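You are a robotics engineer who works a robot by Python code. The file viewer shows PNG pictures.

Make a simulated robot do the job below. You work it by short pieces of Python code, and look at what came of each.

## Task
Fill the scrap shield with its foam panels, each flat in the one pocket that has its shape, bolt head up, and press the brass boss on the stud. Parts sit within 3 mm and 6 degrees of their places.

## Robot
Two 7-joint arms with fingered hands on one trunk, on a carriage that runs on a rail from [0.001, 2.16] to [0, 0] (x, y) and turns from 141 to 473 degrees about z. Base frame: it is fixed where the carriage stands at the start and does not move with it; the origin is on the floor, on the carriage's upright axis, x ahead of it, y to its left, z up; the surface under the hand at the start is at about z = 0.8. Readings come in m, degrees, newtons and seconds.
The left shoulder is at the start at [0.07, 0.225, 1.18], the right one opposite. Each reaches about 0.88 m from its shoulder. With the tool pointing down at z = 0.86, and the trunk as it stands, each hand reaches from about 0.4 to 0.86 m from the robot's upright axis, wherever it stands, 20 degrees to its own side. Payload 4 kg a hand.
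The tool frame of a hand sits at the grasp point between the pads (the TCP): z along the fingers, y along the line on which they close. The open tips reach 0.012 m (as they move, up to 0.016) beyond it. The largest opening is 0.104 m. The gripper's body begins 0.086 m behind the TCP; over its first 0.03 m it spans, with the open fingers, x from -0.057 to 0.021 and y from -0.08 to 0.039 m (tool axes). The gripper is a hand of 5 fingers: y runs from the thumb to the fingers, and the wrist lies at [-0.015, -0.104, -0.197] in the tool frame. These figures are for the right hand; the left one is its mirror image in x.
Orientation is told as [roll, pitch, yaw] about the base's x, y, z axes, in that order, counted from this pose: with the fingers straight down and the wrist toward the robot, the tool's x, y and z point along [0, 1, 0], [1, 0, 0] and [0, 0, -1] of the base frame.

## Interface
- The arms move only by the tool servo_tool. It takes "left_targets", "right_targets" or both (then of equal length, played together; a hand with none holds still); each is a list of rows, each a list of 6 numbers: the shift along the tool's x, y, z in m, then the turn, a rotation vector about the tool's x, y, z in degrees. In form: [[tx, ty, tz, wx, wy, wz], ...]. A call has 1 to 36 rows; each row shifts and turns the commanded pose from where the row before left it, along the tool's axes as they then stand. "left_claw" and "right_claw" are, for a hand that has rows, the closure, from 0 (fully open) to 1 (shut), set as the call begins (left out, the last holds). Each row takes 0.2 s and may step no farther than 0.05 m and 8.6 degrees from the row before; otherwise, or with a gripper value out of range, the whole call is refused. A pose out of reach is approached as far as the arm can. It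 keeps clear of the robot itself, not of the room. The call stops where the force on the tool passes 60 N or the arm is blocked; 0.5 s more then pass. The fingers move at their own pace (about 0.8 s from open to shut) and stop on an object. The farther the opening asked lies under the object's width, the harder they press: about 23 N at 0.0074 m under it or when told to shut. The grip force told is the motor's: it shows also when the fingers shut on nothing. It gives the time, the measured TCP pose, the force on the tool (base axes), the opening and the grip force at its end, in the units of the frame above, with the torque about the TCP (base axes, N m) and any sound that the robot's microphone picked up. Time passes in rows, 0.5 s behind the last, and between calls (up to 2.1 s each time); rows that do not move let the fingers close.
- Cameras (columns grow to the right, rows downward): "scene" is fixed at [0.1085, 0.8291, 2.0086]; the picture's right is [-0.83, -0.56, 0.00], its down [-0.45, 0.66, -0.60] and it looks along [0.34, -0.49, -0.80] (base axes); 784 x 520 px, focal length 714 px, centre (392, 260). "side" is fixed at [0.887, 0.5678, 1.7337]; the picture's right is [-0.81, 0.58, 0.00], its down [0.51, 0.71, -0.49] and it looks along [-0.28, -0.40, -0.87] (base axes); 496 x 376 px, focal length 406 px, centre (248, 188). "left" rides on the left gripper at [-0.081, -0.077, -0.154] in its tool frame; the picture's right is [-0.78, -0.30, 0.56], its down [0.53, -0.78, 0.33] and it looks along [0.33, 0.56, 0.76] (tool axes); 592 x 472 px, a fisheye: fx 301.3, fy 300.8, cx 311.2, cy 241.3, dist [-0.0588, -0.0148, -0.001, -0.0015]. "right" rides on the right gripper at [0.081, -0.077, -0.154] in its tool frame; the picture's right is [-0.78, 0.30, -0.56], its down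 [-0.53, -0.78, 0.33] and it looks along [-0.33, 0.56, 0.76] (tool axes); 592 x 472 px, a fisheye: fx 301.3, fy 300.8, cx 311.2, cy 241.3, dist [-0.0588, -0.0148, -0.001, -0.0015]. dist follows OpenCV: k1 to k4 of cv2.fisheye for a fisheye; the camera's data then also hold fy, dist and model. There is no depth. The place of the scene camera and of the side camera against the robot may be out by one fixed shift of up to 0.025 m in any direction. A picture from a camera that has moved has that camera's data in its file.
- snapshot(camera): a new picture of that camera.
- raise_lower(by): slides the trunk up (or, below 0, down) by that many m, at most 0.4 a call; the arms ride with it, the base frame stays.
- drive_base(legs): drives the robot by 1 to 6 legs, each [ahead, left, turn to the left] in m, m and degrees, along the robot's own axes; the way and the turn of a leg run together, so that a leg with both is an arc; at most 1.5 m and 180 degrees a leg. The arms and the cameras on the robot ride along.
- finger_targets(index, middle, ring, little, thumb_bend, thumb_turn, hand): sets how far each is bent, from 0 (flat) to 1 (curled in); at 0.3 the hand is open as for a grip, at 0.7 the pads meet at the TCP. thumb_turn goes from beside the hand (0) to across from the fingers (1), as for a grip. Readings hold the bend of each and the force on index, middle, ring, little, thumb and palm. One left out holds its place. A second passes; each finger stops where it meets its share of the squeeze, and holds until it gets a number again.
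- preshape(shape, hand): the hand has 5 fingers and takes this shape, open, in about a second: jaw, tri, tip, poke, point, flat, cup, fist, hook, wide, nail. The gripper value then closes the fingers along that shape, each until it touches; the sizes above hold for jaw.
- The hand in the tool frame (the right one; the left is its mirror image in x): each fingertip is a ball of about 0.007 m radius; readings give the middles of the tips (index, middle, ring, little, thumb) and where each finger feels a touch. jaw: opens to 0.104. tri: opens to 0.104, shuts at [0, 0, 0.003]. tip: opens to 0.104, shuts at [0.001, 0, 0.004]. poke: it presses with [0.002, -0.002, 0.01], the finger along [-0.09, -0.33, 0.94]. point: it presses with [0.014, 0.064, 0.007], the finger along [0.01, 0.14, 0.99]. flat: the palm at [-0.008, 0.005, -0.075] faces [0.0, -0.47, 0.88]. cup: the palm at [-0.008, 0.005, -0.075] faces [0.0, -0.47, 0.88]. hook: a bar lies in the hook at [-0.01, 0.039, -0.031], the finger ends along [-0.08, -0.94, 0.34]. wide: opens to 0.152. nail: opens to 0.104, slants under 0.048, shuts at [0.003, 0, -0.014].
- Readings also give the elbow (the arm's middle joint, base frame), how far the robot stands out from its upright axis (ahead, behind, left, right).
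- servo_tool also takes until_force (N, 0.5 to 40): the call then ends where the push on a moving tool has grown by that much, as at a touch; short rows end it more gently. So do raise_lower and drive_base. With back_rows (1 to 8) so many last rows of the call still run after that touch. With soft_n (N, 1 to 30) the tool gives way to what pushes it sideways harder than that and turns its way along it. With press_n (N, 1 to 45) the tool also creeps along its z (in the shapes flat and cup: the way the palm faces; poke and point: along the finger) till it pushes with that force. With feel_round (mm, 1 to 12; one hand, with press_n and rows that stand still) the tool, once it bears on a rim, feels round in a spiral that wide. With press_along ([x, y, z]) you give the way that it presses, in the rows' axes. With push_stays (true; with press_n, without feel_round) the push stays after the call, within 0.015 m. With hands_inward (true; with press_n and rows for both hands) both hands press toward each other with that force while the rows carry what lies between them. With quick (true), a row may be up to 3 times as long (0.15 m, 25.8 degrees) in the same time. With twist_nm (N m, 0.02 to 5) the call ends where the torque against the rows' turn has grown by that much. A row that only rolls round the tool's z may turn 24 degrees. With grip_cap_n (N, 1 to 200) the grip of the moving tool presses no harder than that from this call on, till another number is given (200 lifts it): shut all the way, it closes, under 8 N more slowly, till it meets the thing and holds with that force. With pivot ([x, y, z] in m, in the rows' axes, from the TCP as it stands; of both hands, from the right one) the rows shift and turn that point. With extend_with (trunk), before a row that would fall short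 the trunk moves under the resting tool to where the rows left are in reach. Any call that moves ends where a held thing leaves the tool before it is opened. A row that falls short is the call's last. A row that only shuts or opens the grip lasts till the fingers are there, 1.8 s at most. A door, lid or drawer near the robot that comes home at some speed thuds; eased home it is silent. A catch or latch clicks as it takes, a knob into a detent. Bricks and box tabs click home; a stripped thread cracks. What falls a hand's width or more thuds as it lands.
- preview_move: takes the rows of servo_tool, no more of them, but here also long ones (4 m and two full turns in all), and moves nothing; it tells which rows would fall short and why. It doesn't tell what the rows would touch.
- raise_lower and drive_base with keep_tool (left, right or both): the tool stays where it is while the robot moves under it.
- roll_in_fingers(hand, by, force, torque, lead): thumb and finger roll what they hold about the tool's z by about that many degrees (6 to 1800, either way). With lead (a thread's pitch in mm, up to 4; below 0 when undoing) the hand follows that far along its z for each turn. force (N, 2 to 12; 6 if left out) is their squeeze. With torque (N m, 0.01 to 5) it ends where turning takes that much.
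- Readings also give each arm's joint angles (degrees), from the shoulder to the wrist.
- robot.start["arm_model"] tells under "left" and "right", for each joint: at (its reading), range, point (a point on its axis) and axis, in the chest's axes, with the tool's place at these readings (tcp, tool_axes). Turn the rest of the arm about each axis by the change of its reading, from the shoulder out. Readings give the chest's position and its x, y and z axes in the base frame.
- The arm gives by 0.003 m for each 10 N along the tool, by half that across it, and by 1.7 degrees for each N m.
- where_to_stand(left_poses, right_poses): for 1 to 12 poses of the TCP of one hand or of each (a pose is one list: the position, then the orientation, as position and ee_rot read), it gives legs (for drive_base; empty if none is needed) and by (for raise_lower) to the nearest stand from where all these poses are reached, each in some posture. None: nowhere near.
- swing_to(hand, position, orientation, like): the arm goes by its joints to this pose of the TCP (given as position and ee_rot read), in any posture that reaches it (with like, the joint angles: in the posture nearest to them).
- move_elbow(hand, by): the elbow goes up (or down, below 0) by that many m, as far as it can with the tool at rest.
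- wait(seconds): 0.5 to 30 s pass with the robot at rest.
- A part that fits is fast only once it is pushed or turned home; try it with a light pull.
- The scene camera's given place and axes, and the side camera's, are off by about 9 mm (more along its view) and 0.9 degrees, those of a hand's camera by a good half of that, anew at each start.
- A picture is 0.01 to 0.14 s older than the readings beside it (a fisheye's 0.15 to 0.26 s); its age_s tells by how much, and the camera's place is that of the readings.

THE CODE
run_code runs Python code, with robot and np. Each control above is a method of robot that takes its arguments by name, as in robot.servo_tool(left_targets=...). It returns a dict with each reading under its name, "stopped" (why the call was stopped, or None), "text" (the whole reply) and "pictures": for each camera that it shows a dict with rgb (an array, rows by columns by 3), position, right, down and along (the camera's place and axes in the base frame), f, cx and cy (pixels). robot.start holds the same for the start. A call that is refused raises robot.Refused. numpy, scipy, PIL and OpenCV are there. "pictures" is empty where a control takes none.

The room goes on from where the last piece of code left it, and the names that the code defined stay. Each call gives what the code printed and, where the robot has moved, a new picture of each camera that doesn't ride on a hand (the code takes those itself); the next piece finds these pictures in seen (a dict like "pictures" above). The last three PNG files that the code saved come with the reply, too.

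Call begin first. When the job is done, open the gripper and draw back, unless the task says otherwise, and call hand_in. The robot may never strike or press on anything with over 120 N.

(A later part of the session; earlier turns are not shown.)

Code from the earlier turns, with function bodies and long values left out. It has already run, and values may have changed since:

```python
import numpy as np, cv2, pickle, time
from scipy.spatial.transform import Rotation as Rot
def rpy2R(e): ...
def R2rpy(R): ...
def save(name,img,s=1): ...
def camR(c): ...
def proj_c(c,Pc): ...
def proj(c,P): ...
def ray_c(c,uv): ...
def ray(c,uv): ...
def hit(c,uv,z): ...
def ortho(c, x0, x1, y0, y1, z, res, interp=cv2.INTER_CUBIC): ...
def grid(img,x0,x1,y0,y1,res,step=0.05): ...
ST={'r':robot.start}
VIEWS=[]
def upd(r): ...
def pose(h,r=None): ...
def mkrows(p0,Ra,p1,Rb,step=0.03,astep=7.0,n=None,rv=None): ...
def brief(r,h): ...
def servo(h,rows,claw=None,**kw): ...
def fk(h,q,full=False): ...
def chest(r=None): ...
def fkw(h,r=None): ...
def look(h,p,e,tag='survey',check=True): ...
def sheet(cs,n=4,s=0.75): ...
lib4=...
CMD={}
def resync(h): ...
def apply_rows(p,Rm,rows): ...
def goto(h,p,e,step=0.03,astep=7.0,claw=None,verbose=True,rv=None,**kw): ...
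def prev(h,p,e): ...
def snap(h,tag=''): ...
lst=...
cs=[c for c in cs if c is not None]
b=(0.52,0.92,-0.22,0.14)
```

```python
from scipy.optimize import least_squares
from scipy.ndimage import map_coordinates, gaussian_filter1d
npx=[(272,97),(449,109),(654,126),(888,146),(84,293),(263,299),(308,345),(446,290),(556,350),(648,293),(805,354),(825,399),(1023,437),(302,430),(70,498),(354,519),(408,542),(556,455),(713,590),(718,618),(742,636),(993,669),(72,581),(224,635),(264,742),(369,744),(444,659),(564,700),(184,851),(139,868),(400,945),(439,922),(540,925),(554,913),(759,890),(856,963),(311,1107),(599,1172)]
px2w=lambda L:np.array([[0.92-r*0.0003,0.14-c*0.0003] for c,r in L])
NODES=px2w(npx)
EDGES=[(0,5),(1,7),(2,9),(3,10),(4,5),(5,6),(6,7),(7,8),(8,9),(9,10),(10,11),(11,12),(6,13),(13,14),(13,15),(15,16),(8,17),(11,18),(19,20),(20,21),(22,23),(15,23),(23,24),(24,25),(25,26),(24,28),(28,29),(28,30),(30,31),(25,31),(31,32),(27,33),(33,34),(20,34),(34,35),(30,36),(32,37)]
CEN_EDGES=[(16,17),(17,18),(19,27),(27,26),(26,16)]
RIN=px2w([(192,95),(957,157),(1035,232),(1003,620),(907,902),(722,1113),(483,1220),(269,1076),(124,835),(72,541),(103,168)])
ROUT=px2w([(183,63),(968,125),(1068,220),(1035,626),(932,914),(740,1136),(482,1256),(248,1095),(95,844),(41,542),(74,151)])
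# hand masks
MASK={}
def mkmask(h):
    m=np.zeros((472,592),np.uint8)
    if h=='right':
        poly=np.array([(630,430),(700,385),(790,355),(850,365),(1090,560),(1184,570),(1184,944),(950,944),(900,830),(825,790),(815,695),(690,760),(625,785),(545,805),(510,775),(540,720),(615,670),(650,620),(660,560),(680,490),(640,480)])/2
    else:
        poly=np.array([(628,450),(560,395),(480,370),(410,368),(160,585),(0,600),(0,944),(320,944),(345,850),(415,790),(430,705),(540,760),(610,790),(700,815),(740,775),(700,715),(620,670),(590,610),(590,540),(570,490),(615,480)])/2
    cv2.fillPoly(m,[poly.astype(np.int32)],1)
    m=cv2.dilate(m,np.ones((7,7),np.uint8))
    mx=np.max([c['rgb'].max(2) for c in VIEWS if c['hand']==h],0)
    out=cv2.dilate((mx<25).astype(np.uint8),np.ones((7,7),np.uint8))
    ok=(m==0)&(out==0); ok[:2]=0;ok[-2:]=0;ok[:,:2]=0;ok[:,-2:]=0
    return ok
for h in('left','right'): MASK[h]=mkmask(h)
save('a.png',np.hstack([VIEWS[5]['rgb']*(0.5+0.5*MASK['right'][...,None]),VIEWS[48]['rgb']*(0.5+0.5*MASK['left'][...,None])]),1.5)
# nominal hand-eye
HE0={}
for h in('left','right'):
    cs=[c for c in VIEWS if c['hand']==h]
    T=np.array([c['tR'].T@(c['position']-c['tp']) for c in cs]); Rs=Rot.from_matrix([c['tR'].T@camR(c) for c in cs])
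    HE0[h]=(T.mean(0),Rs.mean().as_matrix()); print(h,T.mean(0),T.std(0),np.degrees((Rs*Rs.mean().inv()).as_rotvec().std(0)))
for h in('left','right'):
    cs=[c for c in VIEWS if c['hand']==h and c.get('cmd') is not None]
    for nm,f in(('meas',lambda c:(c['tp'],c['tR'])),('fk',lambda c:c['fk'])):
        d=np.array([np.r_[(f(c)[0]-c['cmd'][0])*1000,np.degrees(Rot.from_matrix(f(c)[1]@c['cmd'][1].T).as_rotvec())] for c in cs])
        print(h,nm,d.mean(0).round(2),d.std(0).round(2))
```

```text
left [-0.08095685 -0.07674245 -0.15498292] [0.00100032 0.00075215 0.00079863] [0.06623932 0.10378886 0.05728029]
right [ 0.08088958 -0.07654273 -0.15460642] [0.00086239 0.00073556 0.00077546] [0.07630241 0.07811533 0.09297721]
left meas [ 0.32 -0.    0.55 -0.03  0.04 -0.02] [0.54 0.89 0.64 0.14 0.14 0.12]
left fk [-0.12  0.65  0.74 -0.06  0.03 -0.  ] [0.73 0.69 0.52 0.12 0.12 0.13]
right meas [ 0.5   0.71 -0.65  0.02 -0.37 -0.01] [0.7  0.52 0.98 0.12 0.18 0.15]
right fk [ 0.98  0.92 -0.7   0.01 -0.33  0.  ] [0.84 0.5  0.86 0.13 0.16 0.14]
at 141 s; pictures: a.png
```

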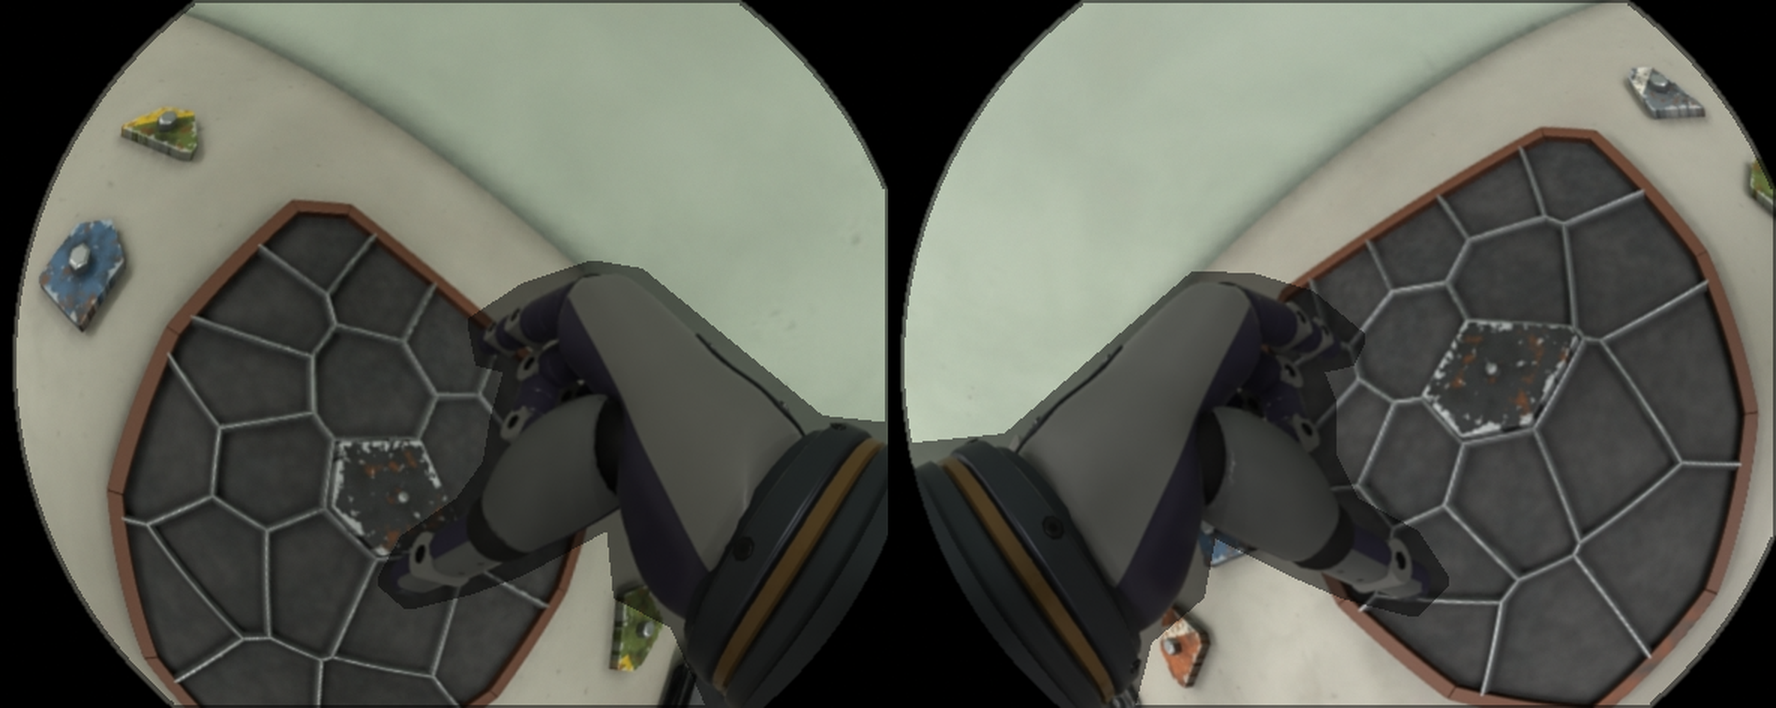

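```python
def tool_from_cam(c):
    t,Rm=HE0[c['hand']]; Rt=camR(c)@Rm.T; return c['position']-Rt@t,Rt
for h in('left','right'):
    cs=[c for c in VIEWS if c['hand']==h and c.get('cmd') is not None]
    srcs={'cmd':lambda c:c['cmd'],'meas':lambda c:(c['tp'],c['tR']),'fk':lambda c:c['fk'],'cam':tool_from_cam}
    for a,bb in(('cam','cmd'),('cam','meas'),('cam','fk'),('meas','fk')):
        f,g=srcs[a],srcs[bb]
        d=np.array([np.r_[(f(c)[0]-g(c)[0])*1000,np.degrees(Rot.from_matrix(f(c)[1]@g(c)[1].T).as_rotvec())] for c in cs])
        print(h,a,bb,d.mean(0).round(2),d.std(0).round(2))
```

```text
left cam cmd [ 0.36  0.01  0.54 -0.03  0.06 -0.03] [0.62 0.88 0.64 0.14 0.11 0.11]
left cam meas [ 0.04  0.01 -0.   -0.    0.02 -0.  ] [0.71 0.99 0.74 0.1  0.07 0.06]
left cam fk [ 0.48 -0.64 -0.2   0.03  0.03 -0.02] [0.91 0.74 0.82 0.07 0.06 0.06]
left meas fk [ 0.44 -0.65 -0.2   0.03  0.02 -0.02] [0.84 0.86 0.77 0.08 0.07 0.07]
right cam cmd [ 0.58  0.47 -0.46  0.02 -0.32 -0.  ] [0.88 0.59 0.79 0.16 0.16 0.11]
right cam meas [ 0.08 -0.24  0.19 -0.    0.04  0.01] [0.6  0.65 0.83 0.11 0.05 0.11]
right cam fk [-0.4  -0.45  0.24  0.01  0.01 -0.  ] [1.12 0.48 0.59 0.06 0.06 0.08]
right meas fk [-0.48 -0.21  0.05  0.01 -0.04 -0.01] [0.82 0.64 0.69 0.08 0.07 0.1 ]
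at 141 s; pictures: none, as the robot has not moved
```

```python
CMDOFF={'left':np.array([0.0002,0.0002,0.0006]),'right':np.array([0.0007,0.0007,-0.0006])}
def fuse(c,usecmd=True):
    ps=[c['tp'],tool_from_cam(c)[0]]; Rs=[c['tR'],tool_from_cam(c)[1]]
    if 'fk' in c: ps.append(c['fk'][0]); Rs.append(c['fk'][1])
    else:
        P,Rt=fk(c['hand'],c['q']); ps.append(P+np.array([0,0.0004,1.1812])); Rs.append(Rt)
    if usecmd and c.get('cmd') is not None: ps+= [c['cmd'][0]+CMDOFF[c['hand']]]*2
    return np.mean(ps,0),Rot.from_matrix(Rs).mean().as_matrix()
for c in VIEWS: c['fp'],c['fR']=fuse(c); c['dev']=np.zeros(6)
HE={h:np.zeros(6) for h in HE0}
def cam_pose(c,he=None,dev=None):
    h=c['hand']; he=HE[h] if he is None else he; dev=c['dev'] if dev is None else dev
    Rt=Rot.from_rotvec(dev[3:]).as_matrix()@c['fR']; pt=c['fp']+dev[:3]
    t,Rm=HE0[h]
    return pt+Rt@(t+he[:3]), Rt@Rot.from_rotvec(he[3:]).as_matrix()@Rm
def cal(c,he=None,dev=None):
    p,Rc=cam_pose(c,he,dev); d=dict(c); d['position']=p; d['right'],d['down'],d['along']=Rc.T; return d
def gray(c):
    if 'g' not in c: c['g']=c['rgb'].astype(np.float32).mean(2)
    return c['g']
def rib_meas(c,cc,nodes,zr,W,edges=EDGES,mask=None,spacing=0.005):
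    g=gray(c); mask=MASK[c['hand']] if mask is None else mask; out=[]
    s=np.arange(-W,W+1e-9,0.0002)
    for ei,(i,j) in enumerate(edges):
        a,bb=nodes[i],nodes[j]; Ln=np.linalg.norm(bb-a); u=(bb-a)/Ln; n=np.array([-u[1],u[0]])
        m=0.006
        if Ln<2*m: continue
        for t in np.linspace(m,Ln-m,max(1,int((Ln-2*m)/spacing)+1)):
            pts=a+u*t+s[:,None,None]*n+np.array([-0.001,0,0.001])[None,:,None]*u
            uv=proj(cc,np.concatenate([pts,np.full(pts.shape[:2]+(1,),zr)],-1))
            ui=np.round(uv).astype(int)
            if ui.min()<0 or ui[...,0].max()>591 or ui[...,1].max()>471: continue
            if not mask[ui[...,1],ui[...,0]].all(): continue
            d=cc['position']-np.r_[a+u*t,zr]
            if np.linalg.norm(d)>0.36: continue
            pr=map_coordinates(g,[uv[...,1],uv[...,0]],order=1).mean(1)
            k=pr.argmax(); base=np.median(np.r_[pr[:5],pr[-5:]])
            if pr[k]-base<20 or k<5 or k>len(s)-6: continue
            th=base+0.4*(pr[k]-base); lo=k;hi=k
            while lo>0 and pr[lo]>th: lo-=1
            while hi<len(s)-1 and pr[hi]>th: hi+=1
            if lo==0 or hi==len(s)-1: continue
            sl=s[lo]+0.0002*(th-pr[lo])/(pr[lo+1]-pr[lo]); sh=s[hi]-0.0002*(th-pr[hi])/(pr[hi-1]-pr[hi])
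            q=a+u*t+n*(sl+sh)/2
            out.append((ei,*proj(cc,np.r_[q,zr]),sh-sl,abs(d[:2]@n)/d[2],np.linalg.norm(d)))
    return np.array(out).reshape(-1,6)
def line_res(pos,Rc,rc,ei,nodes,zr,edges=EDGES):
    d=rc@Rc.T; t=(zr-pos[2])/d[:,2]; P=pos[:2]+d[:,:2]*t[:,None]
    E=np.array(edges)[ei]; a=nodes[E[:,0]]; u=nodes[E[:,1]]-a; u/=np.linalg.norm(u,axis=1,keepdims=True)
    return (P-a)[:,1]*u[:,0]-(P-a)[:,0]*u[:,1]
SV=[VIEWS[i] for i in list(range(1,16))+[16,17,18,25,26,27,28,29]+list(range(46,57))]
from scipy.sparse import lil_matrix
def ba(W):
    global NODES,ZR
    M=[rib_meas(c,cal(c),NODES,ZR,W) for c in SV]
    use=[k for k in range(len(SV)) if len(M[k])>10]
    RC={k:ray_c(SV[k],M[k][:,1:3]) for k in use}
    nn=NODES.size; N0=NODES.copy()
    x0=np.r_[HE['left'],HE['right'],ZR,NODES.ravel(),np.concatenate([SV[k]['dev'] for k in use])]
    sd=np.r_[[0.0004]*3,[np.radians(0.07)]*3]
    def f(x):
        he={'left':x[:6],'right':x[6:12]}; zr=x[12]; nodes=x[13:13+nn].reshape(-1,2); res=[]
        for a,k in enumerate(use):
            dev=x[13+nn+6*a:19+nn+6*a]; p,Rc=cam_pose(SV[k],he[SV[k]['hand']],dev)
            e=line_res(p,Rc,RC[k],M[k][:,0].astype(int),nodes,zr)/(0.0006*M[k][:,5]/0.22)
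            res.append(np.sign(e)*np.sqrt(np.log1p(e**2))); res.append(dev/sd)
        res.append((nodes-N0).ravel()/0.01); res.append(x[:12]/np.tile(np.r_[[0.004]*3,[0.008]*3],2))
        return np.concatenate(res)
    s=least_squares(f,x0,x_scale=1e-3,max_nfev=12)
    x=s.x; HE['left']=x[:6];HE['right']=x[6:12];ZR=x[12];NODES=x[13:13+nn].reshape(-1,2)
    allr=[]
    for a,k in enumerate(use):
        SV[k]['dev']=x[13+nn+6*a:19+nn+6*a]
        p,Rc=cam_pose(SV[k]); allr.append(line_res(p,Rc,RC[k],M[k][:,0].astype(int),NODES,ZR))
    allr=np.concatenate(allr)
    print('n',len(allr),'mad mm',np.median(abs(allr))*1000,'ZR',ZR,{h:np.r_[HE[h][:3]*1000,np.degrees(HE[h][3:])].round(2) for h in HE})
    cov=np.linalg.inv(s.jac.T@s.jac); print('sd',(np.sqrt(np.diag(cov))[:13]*1000).round(2))
    return M
ZR=0.815
t0=time.time()
for W in(0.012,0.007,0.005): M=ba(W); print(time.time()-t0)
print(np.array([np.r_[c['dev'][:3]*1000,np.degrees(c['dev'][3:])] for c in SV]).std(0))
```

```text
n 5671 mad mm 0.0959264792989461 ZR 0.8183981034107966 {'left': array([ 1.14,  1.36, -0.53, -0.07, -0.04,  0.04]), 'right': array([-2.31, -1.7 , -0.84, -0.52,  0.17,  0.24])}
sd [0.29 0.28 0.54 1.   0.94 0.78 0.24 0.22 0.53 0.7  0.73 0.68 0.54]
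29.30391001701355
n 5826 mad mm 0.09838249891899309 ZR 0.8183580210518304 {'left': array([ 1.14,  1.38, -0.56, -0.07, -0.04,  0.04]), 'right': array([-2.26, -1.65, -0.9 , -0.51,  0.16,  0.25])}
sd [0.28 0.28 0.53 0.98 0.92 0.78 0.23 0.21 0.53 0.69 0.71 0.68 0.54]
54.09244227409363
n 5869 mad mm 0.10005814378616885 ZR 0.818348268908708 {'left': array([ 1.16,  1.43, -0.55, -0.06, -0.04,  0.04]), 'right': array([-2.28, -1.58, -0.92, -0.49,  0.16,  0.25])}
sd [0.28 0.28 0.53 0.98 0.92 0.77 0.23 0.21 0.52 0.68 0.71 0.68 0.54]
73.78692078590393
[0.34746698 0.30523618 0.42848101 0.03564675 0.02279802 0.03825982]
at 141 s; pictures: none, as the robot has not moved
```

```python
PAN0={'A':(0.855,-0.275),'B':(0.722,-0.288),'C':(0.588,-0.264),'D':(0.477,-0.285),'E':(0.358,-0.28),'F':(0.467,-0.135),'G':(0.452,-0.03),'H':(0.357,0.12),'I':(0.327,0.25),'J':(0.355,0.395),'K':(0.468,0.478),'L':(0.592,0.48),'M':(0.503,0.368),'N':(0.518,0.252),'O':(0.662,0.303),'P':(0.747,0.408),'Q':(0.752,0.207),'R':(0.843,0.382),'S':(0.872,0.248)}
def best_views(xy,z=0.81,rad=0.04,n=6,pool=None):
    out=[]
    ang=np.linspace(0,2*np.pi,16,endpoint=False)
    pts=np.c_[xy[0]+rad*np.cos(ang),xy[1]+rad*np.sin(ang),np.full(16,z)]
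    for c in (pool or VIEWS[1:57]):
        if c['tag']=='start': continue
        cc=cal(c); uv=np.round(proj(cc,pts)).astype(int)
        if uv.min()<0 or uv[:,0].max()>591 or uv[:,1].max()>471: continue
        vis=MASK[c['hand']][uv[:,1],uv[:,0]].mean()
        if vis<0.8: continue
        area=cv2.contourArea(proj(cc,pts).astype(np.float32))
        out.append((area*vis**3,c['id']))
    return [i for a,i in sorted(out,reverse=True)[:n]]
def crop(cc,xy,z,rad=0.055,res=0.00025): return ortho(cc,xy[0]-rad,xy[0]+rad,xy[1]-rad,xy[1]+rad,z,res)
BV={k:best_views(v) for k,v in PAN0.items()}; print(BV)
ims=[]
for k in 'BFO':
    for i in BV[k][:4]: ims.append(crop(cal(VIEWS[i]),PAN0[k],0.81))
save('a.png',sheet(ims,4,1))
```

```text
{'A': [25, 17, 16, 24, 18, 9], 'B': [17, 18, 24, 16, 19, 23], 'C': [19, 18, 23, 20, 24, 22], 'D': [20, 19, 22, 21, 11, 27], 'E': [21, 11], 'F': [26, 22, 20, 21, 31, 12], 'G': [27, 28, 26, 35, 10, 55], 'H': [35, 30, 31], 'I': [34, 31], 'J': [33, 35], 'K': [36, 31], 'L': [38, 52, 31], 'M': [37, 38, 39, 33, 31], 'N': [36, 37, 34, 29, 33, 30], 'O': [45, 40, 39, 37, 38, 52], 'P': [41, 40, 39, 38, 37, 46], 'Q': [44, 43, 46, 45, 52, 5], 'R': [42, 41, 40, 39, 38, 52], 'S': [44, 43, 42, 41, 46, 45]}
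at 141 s; pictures: a.png
```

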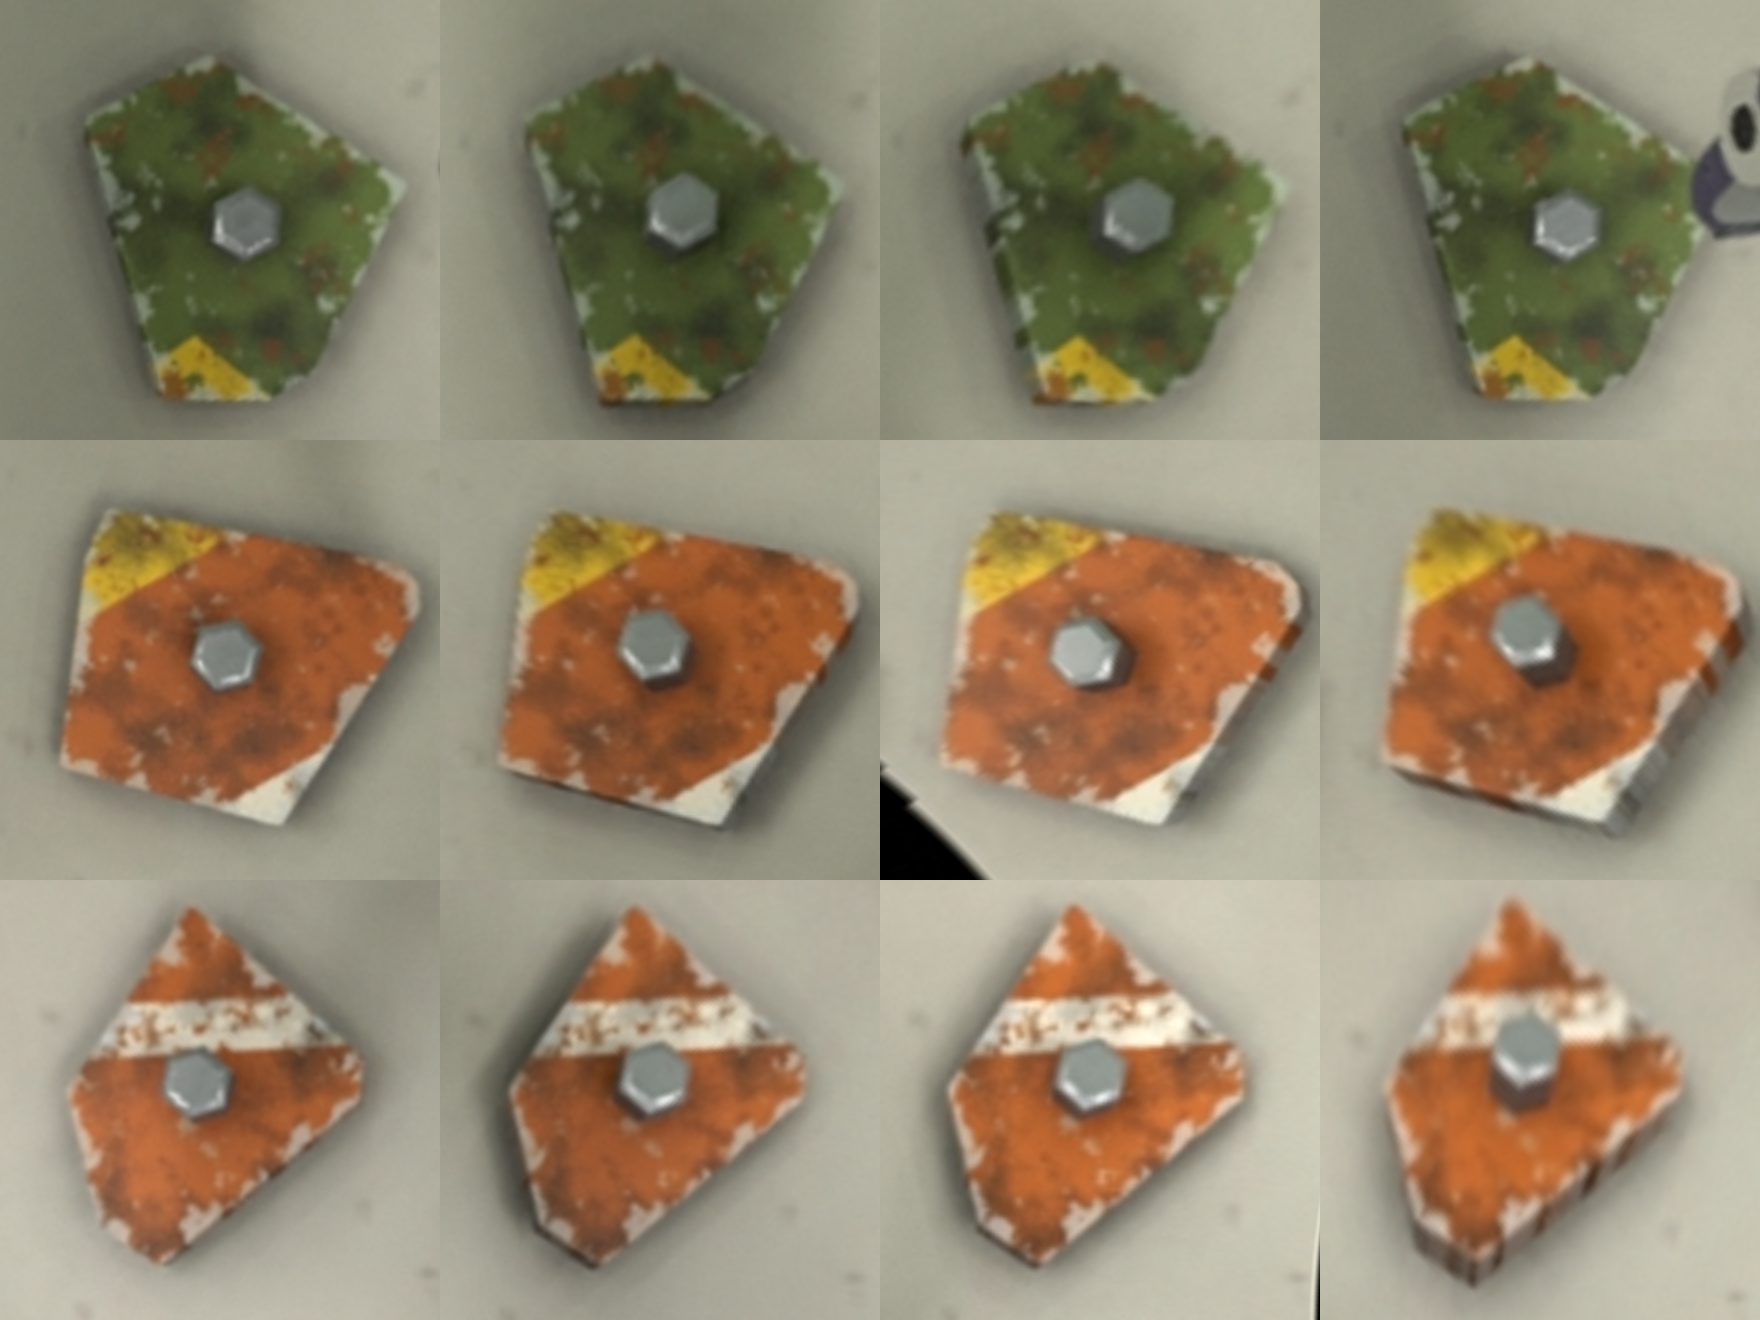

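```python
REF=dict(A=17,B=17,C=18,D=20,E=21,F=26,G=27,H=35,I=34,J=33,K=38,L=39,M=37,N=36,O=45,P=41,Q=44,R=42,S=43)
def lab(im,t):
    im=im.copy(); cv2.putText(im,t,(5,22),0,0.7,(255,0,0),2); return im
def gam(im,g=0.8): return (255*(im/255.)**g).astype(np.uint8)
ks=list(PAN0)
ims=[lab(gam(crop(cal(VIEWS[REF[k]]),PAN0[k],0.81,0.05,0.0002)),k) for k in ks]
save('a.png',sheet(ims[:6],3,1));save('b.png',sheet(ims[6:12],3,1));save('c.png',sheet(ims[12:],3,1))
```

```text
at 141 s; pictures: a.png, b.png, c.png
```

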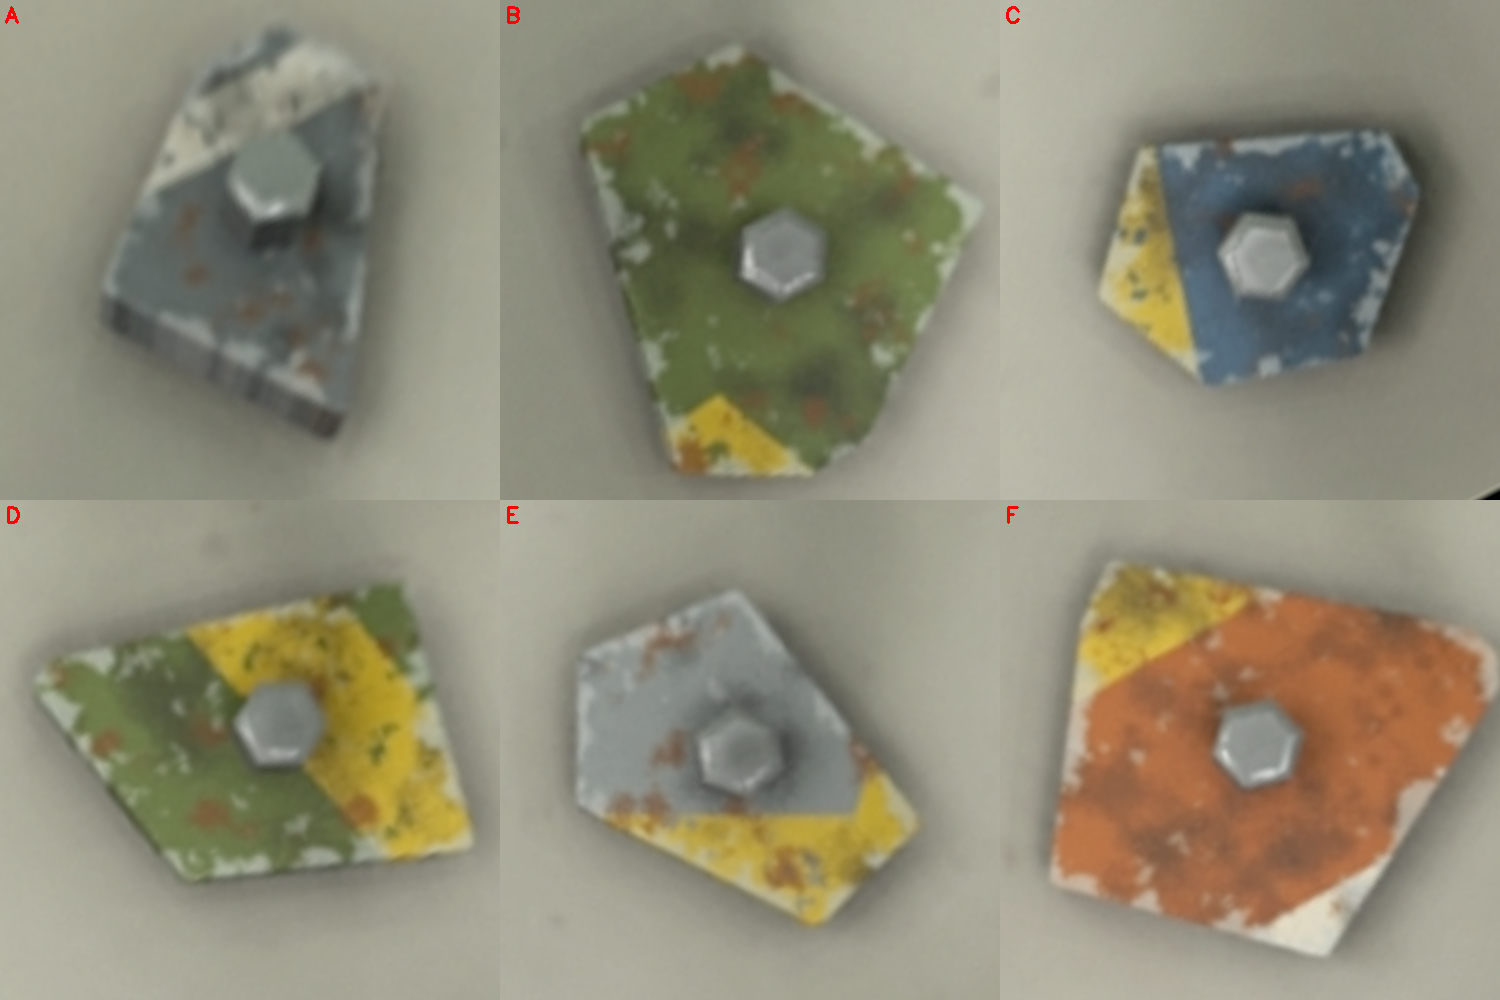

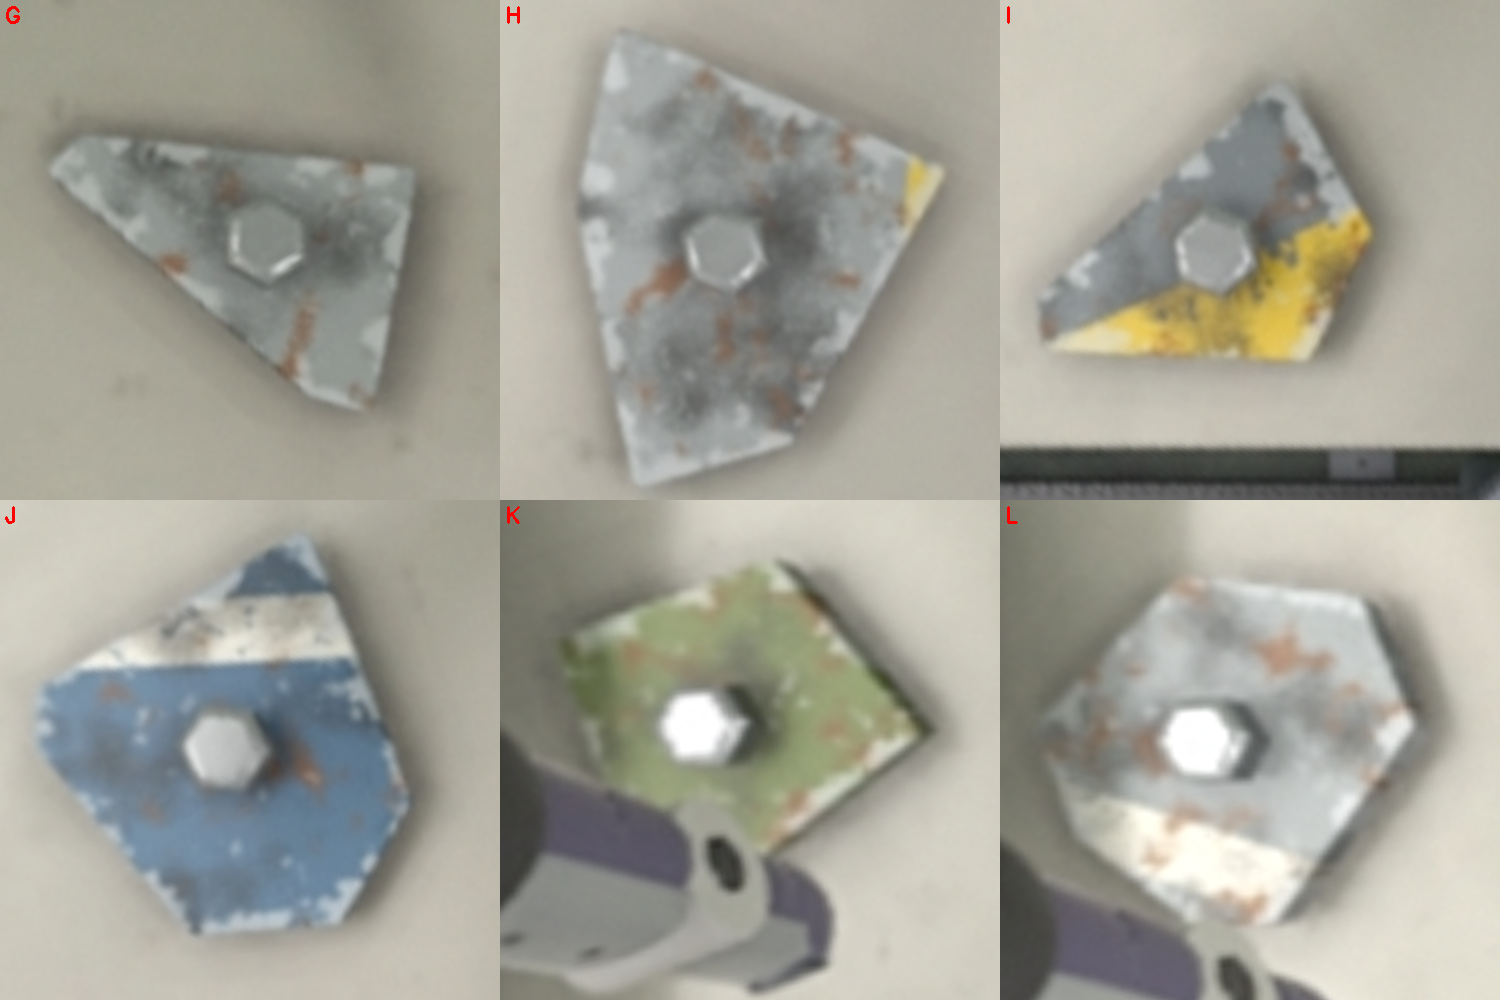

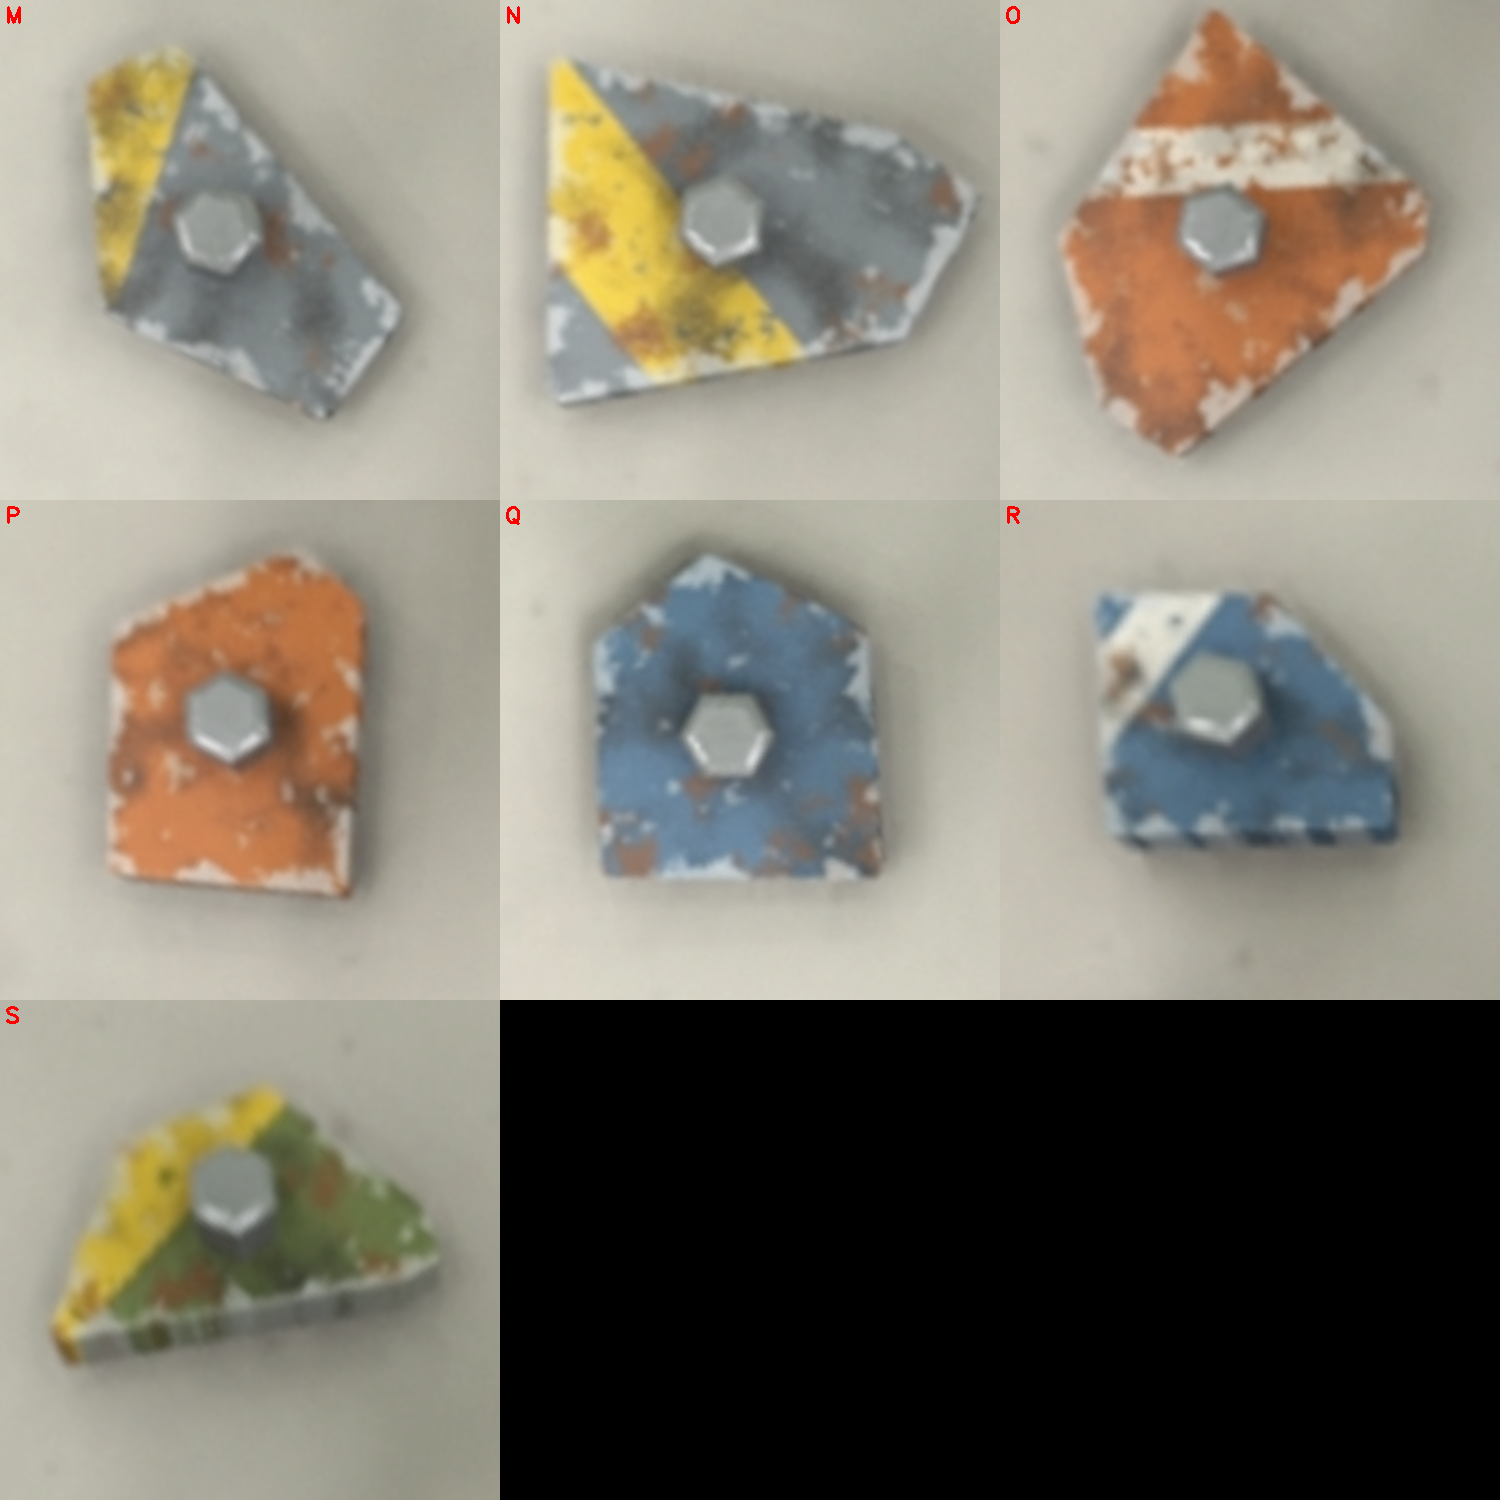

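```python
TR={'A':[(103,293),(205,67),(283,28),(385,82),(345,412)],
'B':[(581,125),(742,42),(985,203),(868,440),(815,476),(677,476)],
'C':[(1140,146),(1388,130),(1420,188),(1364,354),(1206,386),(1098,295)],
'D':[(35,678),(58,657),(402,583),(473,846),(186,880)],
'E':[(578,657),(738,588),(920,822),(818,930),(577,803)],
'F':[(1112,560),(1472,630),(1499,655),(1502,690),(1328,958),(1051,880),(1082,628)],
'G':[(48,170),(80,133),(416,168),(373,411),(312,398)],
'H':[(620,29),(945,168),(795,440),(636,487),(580,205)],
'I':[(1283,78),(1373,232),(1308,362),(1043,350),(1035,300)],
'J':[(303,533),(410,795),(341,924),(193,936),(37,745),(38,686)],
'K':[(560,638),(772,560),(922,735),(670,925),(630,900)],
'L':[(1175,578),(1362,597),(1414,722),(1275,922),(1200,925),(1075,835),(1040,725)],
'M':[(84,85),(180,42),(403,310),(327,415),(105,311)],
'N':[(552,54),(895,133),(977,190),(905,334),(550,402)],
'O':[(1212,7),(1428,195),(1426,250),(1178,455),(1100,405),(1059,237)],
'P':[(116,628),(300,548),(365,605),(350,896),(108,871)],
'Q':[(708,552),(868,632),(882,878),(603,877),(594,640)],
'R':[(1094,592),(1272,591),(1392,722),(1395,830),(1108,838)],
'S':[(50,1330),(120,1153),(268,1083),(430,1212),(440,1262)]}
def ccw(P):
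    P=np.array(P); a=np.sum(P[:,0]*np.roll(P[:,1],-1)-P[:,1]*np.roll(P[:,0],-1)); return P if a>0 else P[::-1]
POLY={}
for n,k in enumerate(ks):
    m=n if n<6 else (n-6 if n<12 else n-12); ox,oy=500*(m%3),500*(m//3)
    POLY[k]=ccw([[PAN0[k][0]+0.05-(r-oy)*0.0002,PAN0[k][1]+0.05-(c-ox)*0.0002] for c,r in TR[k]])
c1=VIEWS[1]
def redo(P,z): return hit(cal(c1),proj(c1,np.c_[P,np.full(len(P),0.815)]),z)[:,:2]
RIN2=redo(RIN,0.819);ROUT2=redo(ROUT,0.819)
b=(0.52,0.92,-0.22,0.14); res=0.0004
def w2p(P,b,res): P=np.asarray(P); return np.stack([(b[3]-P[...,1])/res,(b[1]-P[...,0])/res],-1)
def draw(im,P,b,res,col=(255,0,0),closed=True):
    cv2.polylines(im,[np.round(w2p(P,b,res)*16).astype(np.int32)],closed,col,1,cv2.LINE_AA,4)
ims=[]
for i in(15,12,56,53):
    im=gam(ortho(cal(VIEWS[i]),*b,0.819,res))
    draw(im,RIN2,b,res,(0,255,0));draw(im,ROUT2,b,res,(0,255,0))
    for e in EDGES+CEN_EDGES: draw(im,NODES[list(e)],b,res,closed=False)
    ims.append(im)
save('a.png',sheet(ims,2,1))
```

```text
at 141 s; pictures: a.png
```

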